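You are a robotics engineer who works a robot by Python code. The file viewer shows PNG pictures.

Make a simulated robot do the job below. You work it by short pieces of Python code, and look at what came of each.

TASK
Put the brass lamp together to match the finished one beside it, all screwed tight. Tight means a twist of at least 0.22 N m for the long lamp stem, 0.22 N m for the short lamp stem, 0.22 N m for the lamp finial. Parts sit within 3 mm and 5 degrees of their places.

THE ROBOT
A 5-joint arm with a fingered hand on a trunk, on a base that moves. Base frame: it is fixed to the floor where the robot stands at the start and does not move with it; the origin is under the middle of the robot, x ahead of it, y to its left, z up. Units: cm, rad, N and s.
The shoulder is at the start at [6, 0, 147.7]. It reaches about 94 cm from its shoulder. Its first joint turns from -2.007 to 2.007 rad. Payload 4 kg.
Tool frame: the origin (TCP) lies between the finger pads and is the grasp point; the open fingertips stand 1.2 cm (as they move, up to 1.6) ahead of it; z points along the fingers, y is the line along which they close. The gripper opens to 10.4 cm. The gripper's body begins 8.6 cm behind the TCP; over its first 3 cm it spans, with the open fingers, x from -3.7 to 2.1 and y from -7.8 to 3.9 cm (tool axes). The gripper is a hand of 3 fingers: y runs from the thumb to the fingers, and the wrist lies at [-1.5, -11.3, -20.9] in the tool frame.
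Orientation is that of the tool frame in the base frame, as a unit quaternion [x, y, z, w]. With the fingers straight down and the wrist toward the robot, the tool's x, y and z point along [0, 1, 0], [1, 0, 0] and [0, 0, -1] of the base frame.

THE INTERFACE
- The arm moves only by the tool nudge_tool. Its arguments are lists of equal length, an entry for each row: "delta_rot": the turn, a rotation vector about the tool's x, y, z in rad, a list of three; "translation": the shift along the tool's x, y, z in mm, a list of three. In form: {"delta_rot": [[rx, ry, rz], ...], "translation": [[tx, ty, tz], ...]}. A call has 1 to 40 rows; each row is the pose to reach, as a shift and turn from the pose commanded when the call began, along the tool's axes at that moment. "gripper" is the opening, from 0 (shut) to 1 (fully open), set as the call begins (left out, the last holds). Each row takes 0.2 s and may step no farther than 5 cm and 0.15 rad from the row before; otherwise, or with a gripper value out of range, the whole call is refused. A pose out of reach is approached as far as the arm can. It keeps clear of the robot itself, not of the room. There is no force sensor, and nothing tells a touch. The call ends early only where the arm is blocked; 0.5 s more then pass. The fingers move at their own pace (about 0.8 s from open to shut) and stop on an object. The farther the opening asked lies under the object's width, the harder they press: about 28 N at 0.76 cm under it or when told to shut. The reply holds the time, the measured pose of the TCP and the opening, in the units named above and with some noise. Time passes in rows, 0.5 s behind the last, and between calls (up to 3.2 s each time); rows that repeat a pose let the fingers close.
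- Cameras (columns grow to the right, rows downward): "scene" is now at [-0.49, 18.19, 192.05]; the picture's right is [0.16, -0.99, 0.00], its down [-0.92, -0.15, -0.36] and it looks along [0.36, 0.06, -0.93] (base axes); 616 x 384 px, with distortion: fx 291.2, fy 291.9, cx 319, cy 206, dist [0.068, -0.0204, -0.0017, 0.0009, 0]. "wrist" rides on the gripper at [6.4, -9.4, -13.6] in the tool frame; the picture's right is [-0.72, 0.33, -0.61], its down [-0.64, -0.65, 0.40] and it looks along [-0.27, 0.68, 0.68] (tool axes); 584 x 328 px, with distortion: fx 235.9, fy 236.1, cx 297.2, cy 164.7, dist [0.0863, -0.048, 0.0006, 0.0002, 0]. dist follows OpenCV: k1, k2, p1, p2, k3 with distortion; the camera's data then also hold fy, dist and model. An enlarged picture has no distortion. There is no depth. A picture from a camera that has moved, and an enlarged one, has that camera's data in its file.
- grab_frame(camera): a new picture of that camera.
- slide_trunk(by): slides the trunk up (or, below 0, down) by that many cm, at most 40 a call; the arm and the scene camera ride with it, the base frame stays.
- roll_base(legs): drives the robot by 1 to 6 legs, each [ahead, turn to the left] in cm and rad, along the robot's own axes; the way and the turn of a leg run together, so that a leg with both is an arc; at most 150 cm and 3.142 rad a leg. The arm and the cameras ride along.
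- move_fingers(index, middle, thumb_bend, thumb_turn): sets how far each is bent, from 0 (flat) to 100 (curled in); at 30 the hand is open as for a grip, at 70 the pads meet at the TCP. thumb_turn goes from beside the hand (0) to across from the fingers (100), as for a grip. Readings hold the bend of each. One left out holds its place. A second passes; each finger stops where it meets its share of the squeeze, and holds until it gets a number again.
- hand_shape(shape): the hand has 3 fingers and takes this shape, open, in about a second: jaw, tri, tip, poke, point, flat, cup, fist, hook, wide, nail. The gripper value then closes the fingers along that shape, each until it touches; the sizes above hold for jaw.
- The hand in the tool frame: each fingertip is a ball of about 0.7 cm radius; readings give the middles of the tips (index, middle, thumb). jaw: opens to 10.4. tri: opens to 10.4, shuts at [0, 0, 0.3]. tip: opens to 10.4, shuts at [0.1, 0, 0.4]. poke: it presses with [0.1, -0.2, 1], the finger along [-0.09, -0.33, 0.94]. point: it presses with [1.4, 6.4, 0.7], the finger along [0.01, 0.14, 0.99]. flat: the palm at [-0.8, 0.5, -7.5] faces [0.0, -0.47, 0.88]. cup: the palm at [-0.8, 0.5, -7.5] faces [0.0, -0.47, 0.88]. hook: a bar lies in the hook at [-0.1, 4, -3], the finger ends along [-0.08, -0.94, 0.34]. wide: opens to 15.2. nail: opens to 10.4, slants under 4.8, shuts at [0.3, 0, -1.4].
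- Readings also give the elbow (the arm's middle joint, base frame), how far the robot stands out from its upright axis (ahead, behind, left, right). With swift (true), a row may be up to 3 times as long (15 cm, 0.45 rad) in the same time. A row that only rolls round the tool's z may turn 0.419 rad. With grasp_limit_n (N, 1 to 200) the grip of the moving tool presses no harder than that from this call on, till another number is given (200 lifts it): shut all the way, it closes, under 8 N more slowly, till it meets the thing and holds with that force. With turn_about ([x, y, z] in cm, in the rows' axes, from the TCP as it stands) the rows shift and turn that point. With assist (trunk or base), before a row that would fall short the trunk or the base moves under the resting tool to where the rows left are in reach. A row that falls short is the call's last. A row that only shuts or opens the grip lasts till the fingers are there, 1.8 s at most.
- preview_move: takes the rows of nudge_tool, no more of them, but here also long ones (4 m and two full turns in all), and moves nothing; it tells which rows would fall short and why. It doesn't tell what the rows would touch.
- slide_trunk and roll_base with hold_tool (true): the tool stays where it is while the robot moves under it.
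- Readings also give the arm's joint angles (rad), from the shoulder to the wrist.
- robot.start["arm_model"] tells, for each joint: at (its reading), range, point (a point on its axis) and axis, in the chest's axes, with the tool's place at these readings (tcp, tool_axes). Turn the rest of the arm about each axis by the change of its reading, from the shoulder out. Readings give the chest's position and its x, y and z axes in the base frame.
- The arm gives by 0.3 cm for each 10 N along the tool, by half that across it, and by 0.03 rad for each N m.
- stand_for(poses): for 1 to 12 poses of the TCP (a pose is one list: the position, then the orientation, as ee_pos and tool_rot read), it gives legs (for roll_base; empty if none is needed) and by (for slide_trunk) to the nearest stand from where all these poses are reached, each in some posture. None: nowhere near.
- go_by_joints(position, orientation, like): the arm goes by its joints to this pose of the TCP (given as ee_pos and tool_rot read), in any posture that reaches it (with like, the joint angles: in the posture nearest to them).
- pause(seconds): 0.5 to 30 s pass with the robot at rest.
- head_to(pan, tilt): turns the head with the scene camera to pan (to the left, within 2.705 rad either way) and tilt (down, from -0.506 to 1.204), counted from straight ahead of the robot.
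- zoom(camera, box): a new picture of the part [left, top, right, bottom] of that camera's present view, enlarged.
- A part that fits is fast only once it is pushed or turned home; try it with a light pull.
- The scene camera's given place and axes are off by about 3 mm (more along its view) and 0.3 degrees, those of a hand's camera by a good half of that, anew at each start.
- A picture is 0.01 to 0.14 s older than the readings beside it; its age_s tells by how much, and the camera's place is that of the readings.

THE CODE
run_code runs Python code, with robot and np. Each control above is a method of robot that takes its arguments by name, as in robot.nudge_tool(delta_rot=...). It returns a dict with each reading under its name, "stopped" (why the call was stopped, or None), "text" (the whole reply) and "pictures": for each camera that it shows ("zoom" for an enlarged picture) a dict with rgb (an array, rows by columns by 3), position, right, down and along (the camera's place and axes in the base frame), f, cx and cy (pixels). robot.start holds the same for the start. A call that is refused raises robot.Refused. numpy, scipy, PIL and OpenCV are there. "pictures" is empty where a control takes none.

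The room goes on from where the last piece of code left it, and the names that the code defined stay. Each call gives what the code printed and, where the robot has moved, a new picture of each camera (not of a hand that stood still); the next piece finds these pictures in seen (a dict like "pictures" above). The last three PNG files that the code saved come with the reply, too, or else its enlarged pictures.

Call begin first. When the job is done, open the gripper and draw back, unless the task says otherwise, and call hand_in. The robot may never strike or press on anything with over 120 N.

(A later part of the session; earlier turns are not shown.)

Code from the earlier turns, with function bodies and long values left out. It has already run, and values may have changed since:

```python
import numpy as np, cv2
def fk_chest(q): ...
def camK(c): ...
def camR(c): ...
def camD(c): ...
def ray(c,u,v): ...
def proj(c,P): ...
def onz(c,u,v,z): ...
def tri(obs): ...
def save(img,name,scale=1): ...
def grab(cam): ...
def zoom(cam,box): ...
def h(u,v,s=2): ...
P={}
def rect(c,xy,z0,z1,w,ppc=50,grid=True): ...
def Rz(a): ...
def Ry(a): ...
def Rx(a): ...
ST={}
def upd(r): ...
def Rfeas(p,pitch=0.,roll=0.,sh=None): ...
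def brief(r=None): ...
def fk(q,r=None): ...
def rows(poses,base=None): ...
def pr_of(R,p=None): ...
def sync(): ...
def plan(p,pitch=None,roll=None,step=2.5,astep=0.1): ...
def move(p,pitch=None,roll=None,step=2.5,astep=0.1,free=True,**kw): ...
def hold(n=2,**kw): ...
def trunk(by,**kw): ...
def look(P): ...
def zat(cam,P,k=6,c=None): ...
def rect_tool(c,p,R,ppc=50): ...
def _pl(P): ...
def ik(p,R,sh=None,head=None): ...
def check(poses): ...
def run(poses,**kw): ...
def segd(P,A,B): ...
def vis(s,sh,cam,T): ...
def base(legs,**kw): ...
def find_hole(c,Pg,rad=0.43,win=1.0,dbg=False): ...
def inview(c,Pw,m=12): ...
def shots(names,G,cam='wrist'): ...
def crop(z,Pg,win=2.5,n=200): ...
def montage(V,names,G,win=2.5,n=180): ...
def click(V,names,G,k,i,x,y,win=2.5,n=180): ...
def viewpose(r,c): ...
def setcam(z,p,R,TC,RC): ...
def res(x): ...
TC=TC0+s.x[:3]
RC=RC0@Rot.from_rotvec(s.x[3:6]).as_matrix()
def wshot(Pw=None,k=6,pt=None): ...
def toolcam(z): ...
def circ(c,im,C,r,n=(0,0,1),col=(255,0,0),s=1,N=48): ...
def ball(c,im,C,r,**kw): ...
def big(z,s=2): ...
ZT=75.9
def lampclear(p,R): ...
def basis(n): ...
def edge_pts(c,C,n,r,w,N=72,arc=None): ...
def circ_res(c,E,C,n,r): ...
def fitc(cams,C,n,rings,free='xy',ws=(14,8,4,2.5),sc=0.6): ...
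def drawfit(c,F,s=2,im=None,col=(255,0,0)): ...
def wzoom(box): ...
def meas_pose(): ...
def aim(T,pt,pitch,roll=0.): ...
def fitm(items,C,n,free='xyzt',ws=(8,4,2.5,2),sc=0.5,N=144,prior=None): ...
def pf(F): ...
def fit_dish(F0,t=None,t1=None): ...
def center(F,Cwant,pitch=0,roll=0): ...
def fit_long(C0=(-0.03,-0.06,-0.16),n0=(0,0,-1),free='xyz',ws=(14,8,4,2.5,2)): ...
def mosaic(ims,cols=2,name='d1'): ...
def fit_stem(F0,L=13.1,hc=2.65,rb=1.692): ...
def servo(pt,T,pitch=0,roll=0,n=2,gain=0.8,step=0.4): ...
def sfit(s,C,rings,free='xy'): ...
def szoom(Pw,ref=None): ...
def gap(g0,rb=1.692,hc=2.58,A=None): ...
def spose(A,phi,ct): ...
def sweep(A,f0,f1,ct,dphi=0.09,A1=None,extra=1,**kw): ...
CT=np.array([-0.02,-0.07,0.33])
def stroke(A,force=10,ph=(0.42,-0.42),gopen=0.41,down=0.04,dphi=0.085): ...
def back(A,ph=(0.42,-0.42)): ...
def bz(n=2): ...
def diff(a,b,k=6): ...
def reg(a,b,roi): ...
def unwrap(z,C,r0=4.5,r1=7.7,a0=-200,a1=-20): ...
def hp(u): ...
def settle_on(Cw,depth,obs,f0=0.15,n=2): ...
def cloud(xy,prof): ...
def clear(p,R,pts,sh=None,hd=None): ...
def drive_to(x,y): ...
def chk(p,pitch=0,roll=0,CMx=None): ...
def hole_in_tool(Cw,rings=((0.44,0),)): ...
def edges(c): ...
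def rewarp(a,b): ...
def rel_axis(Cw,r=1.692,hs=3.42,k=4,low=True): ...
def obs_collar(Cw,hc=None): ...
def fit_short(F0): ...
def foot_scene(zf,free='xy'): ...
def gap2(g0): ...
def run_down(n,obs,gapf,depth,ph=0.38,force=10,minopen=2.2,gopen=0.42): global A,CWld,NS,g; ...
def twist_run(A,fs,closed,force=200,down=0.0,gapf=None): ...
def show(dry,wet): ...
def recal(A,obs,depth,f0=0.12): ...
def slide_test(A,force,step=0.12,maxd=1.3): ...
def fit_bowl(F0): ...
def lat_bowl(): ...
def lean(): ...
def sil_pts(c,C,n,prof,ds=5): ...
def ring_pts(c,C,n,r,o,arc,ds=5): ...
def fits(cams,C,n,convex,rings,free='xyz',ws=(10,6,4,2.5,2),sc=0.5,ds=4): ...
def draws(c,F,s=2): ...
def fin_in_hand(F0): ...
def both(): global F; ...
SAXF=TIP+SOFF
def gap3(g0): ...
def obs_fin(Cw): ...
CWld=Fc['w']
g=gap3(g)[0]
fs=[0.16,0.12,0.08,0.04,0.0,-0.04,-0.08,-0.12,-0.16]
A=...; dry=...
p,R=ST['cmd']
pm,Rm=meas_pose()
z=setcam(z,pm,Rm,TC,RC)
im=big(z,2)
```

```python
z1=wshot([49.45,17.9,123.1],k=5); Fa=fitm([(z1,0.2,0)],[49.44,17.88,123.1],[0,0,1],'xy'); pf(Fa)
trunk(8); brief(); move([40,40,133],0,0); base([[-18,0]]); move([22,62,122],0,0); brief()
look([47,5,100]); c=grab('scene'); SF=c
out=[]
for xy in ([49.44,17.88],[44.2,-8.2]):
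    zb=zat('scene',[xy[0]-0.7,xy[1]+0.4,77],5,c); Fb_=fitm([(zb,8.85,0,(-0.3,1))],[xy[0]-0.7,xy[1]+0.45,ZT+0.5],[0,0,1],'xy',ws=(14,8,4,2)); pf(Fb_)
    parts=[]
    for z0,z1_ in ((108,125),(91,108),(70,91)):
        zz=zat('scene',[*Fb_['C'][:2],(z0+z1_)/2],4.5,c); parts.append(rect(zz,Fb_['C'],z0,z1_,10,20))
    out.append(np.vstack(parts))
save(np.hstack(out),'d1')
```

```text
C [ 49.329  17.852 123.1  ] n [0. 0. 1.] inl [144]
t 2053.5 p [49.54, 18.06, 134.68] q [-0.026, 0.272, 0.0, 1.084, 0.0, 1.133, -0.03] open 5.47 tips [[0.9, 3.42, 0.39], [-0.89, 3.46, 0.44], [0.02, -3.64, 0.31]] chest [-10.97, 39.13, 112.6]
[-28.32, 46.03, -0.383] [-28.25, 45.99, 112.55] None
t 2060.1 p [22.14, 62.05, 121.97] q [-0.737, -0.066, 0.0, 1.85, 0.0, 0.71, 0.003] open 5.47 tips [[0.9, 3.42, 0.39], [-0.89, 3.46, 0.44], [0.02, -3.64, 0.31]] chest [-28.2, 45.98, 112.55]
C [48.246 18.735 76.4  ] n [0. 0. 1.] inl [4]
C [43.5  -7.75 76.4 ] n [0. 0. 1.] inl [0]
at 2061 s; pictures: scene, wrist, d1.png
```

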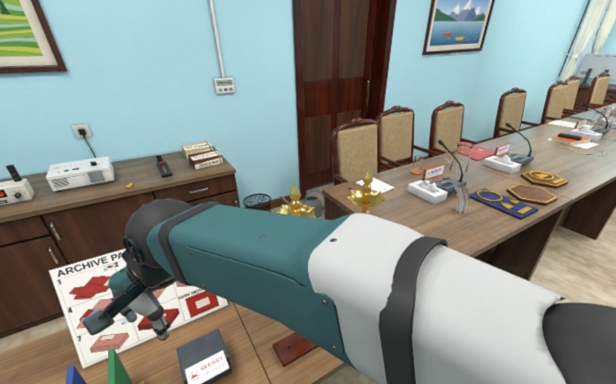

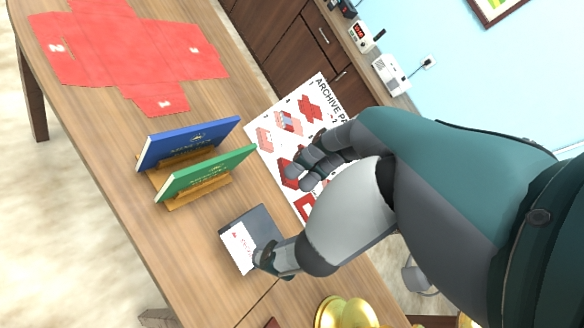

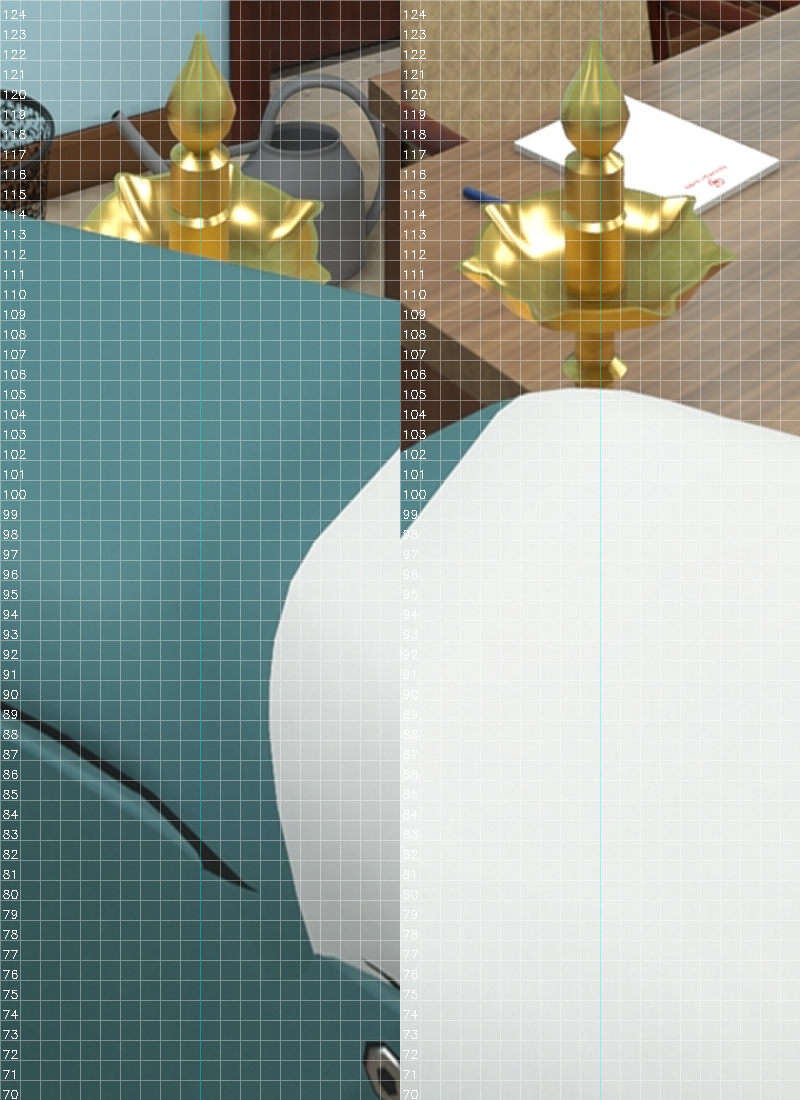

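```python
sh=ST['sh']
for a in (0.2,-0.2,-0.6,-1.0,-1.35):
    move([sh[0]+47*np.cos(a),sh[1]+47*np.sin(a),118],0,0,step=3,free=(a==0.2))
brief(); upd(robot.pause(seconds=1)); c=grab('scene'); SF=c
out=[]
for xy in ([49.44,17.88],[44.2,-8.2]):
    zb=zat('scene',[xy[0]-0.7,xy[1]+0.4,77],5,c); Fb_=fitm([(zb,8.85,0,(-0.3,1))],[xy[0]-0.7,xy[1]+0.45,ZT+0.5],[0,0,1],'xy',ws=(14,8,4,2)); pf(Fb_)
    parts=[]
    for z0,z1_ in ((108,125),(91,108),(70,91)):
        zz=zat('scene',[*Fb_['C'][:2],(z0+z1_)/2],4.5,c); parts.append(rect(zz,Fb_['C'],z0,z1_,10,20))
    out.append(np.vstack(parts))
save(np.hstack(out),'d1')
```

```text
t 2070.5 p [-11.86, -2.47, 118.07] q [0.997, -0.077, 0.0, 1.972, 0.0, 0.6, 0.003] open 5.47 tips [[0.9, 3.42, 0.39], [-0.89, 3.46, 0.44], [0.02, -3.64, 0.31]] chest [-28.21, 45.97, 112.55]
C [48.931 18.358 76.4  ] n [0. 0. 1.] inl [83]
C [43.719 -7.61  76.4  ] n [0. 0. 1.] inl [86]
at 2071 s; pictures: scene, wrist, d1.png
```

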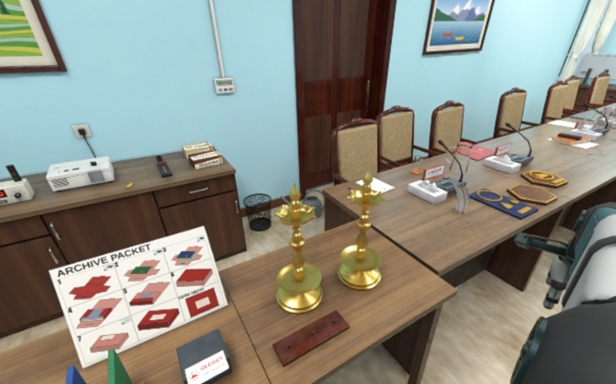

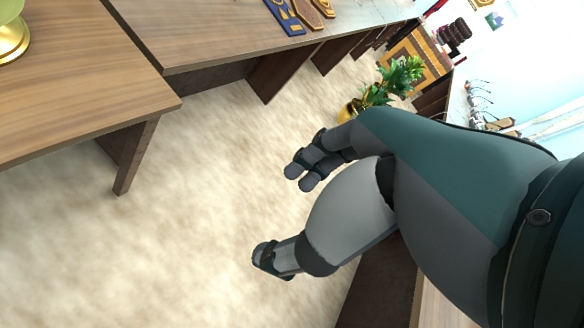

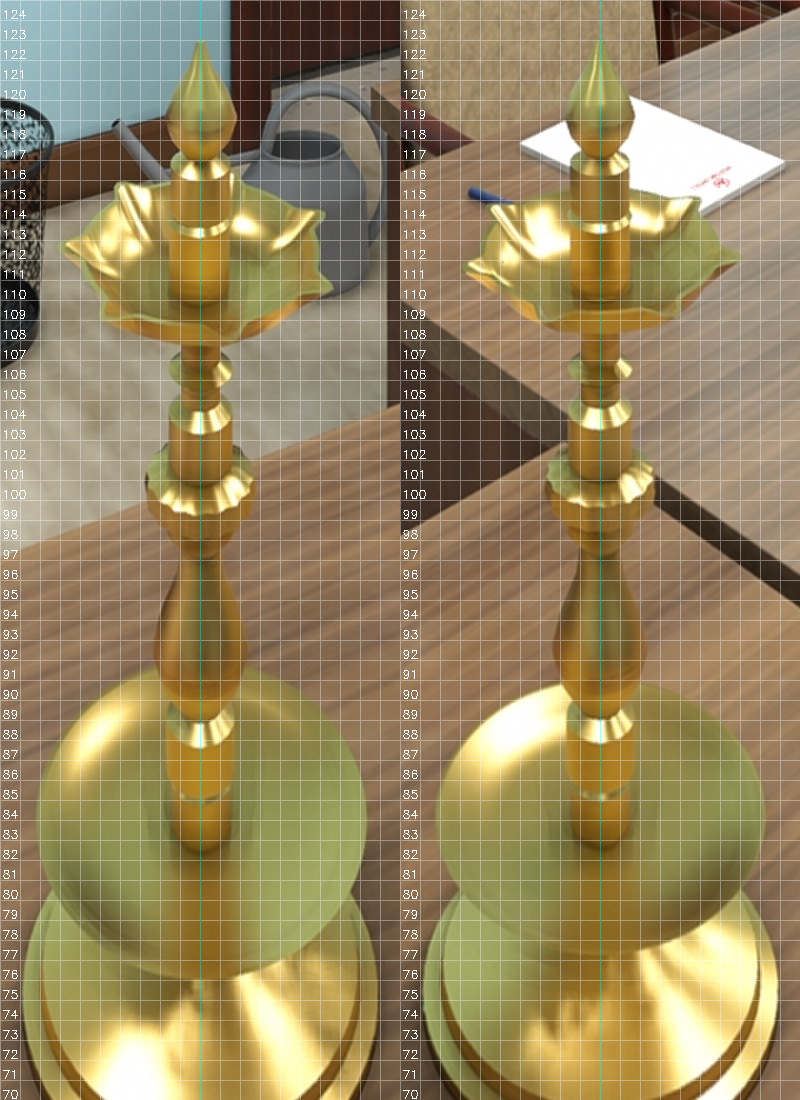

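```python
hold(5,gripper=1.0); brief()
c=grab('scene'); z=zat('scene',[42,10,92],2.2,c); im=big(z,2)
for k in ('boardFL','boardFR','boardNL','lamp_tip'):
    u,v=(proj(z,P[k])+0.5)*2-0.5; cv2.circle(im,(int(u),int(v)),5,(0,255,255),1)
save(im,'d1')
```

```text
t 2073.2 p [-11.89, -2.49, 118.07] q [0.998, -0.077, 0.0, 1.972, 0.0, 0.6, 0.002] open 10.3 tips [[0.92, 5.79, 0.29], [-0.87, 5.94, 0.43], [0.0, -5.92, 0.19]] chest [-28.2, 45.96, 112.55]
at 2073 s; pictures: scene, wrist, d1.png
```

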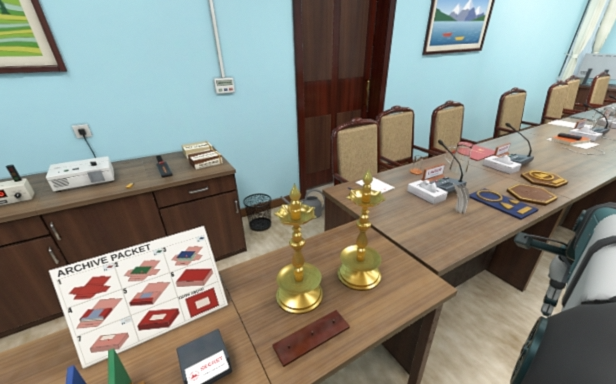

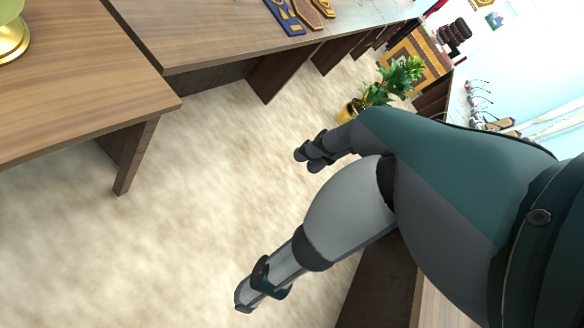

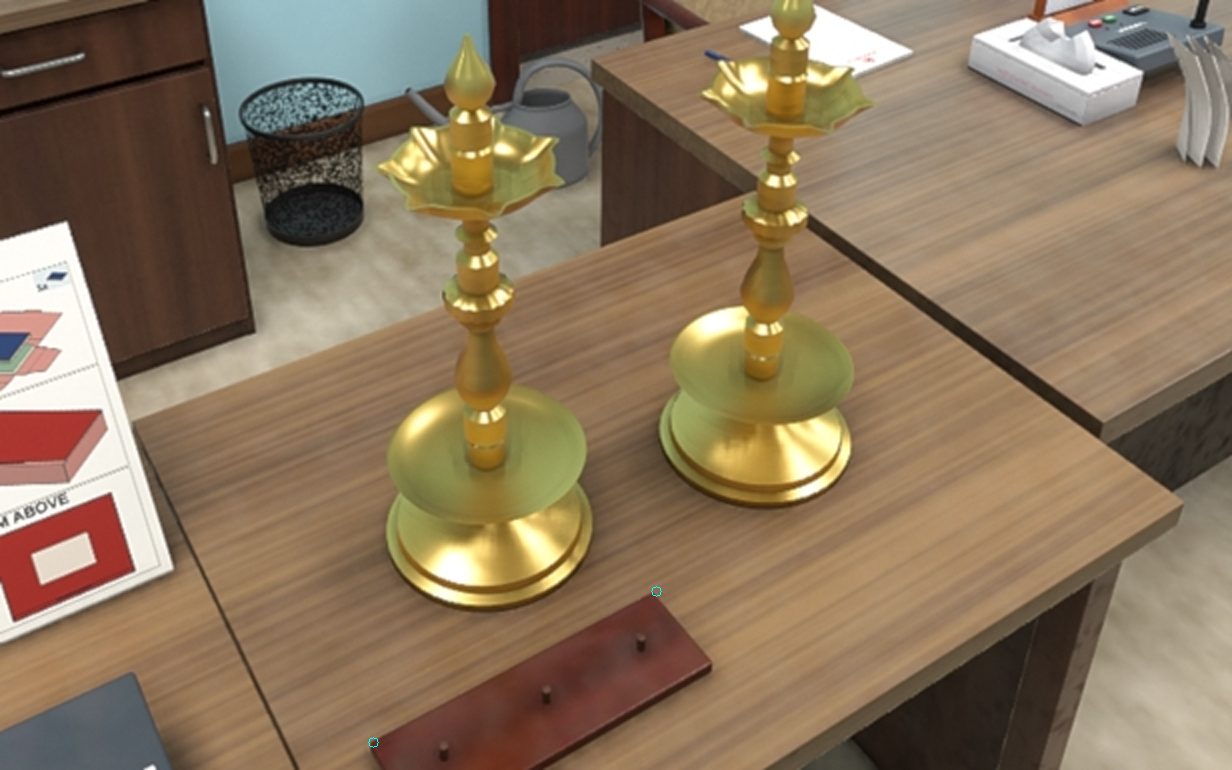

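Request:
hand_in()

```text
Handed in.
```

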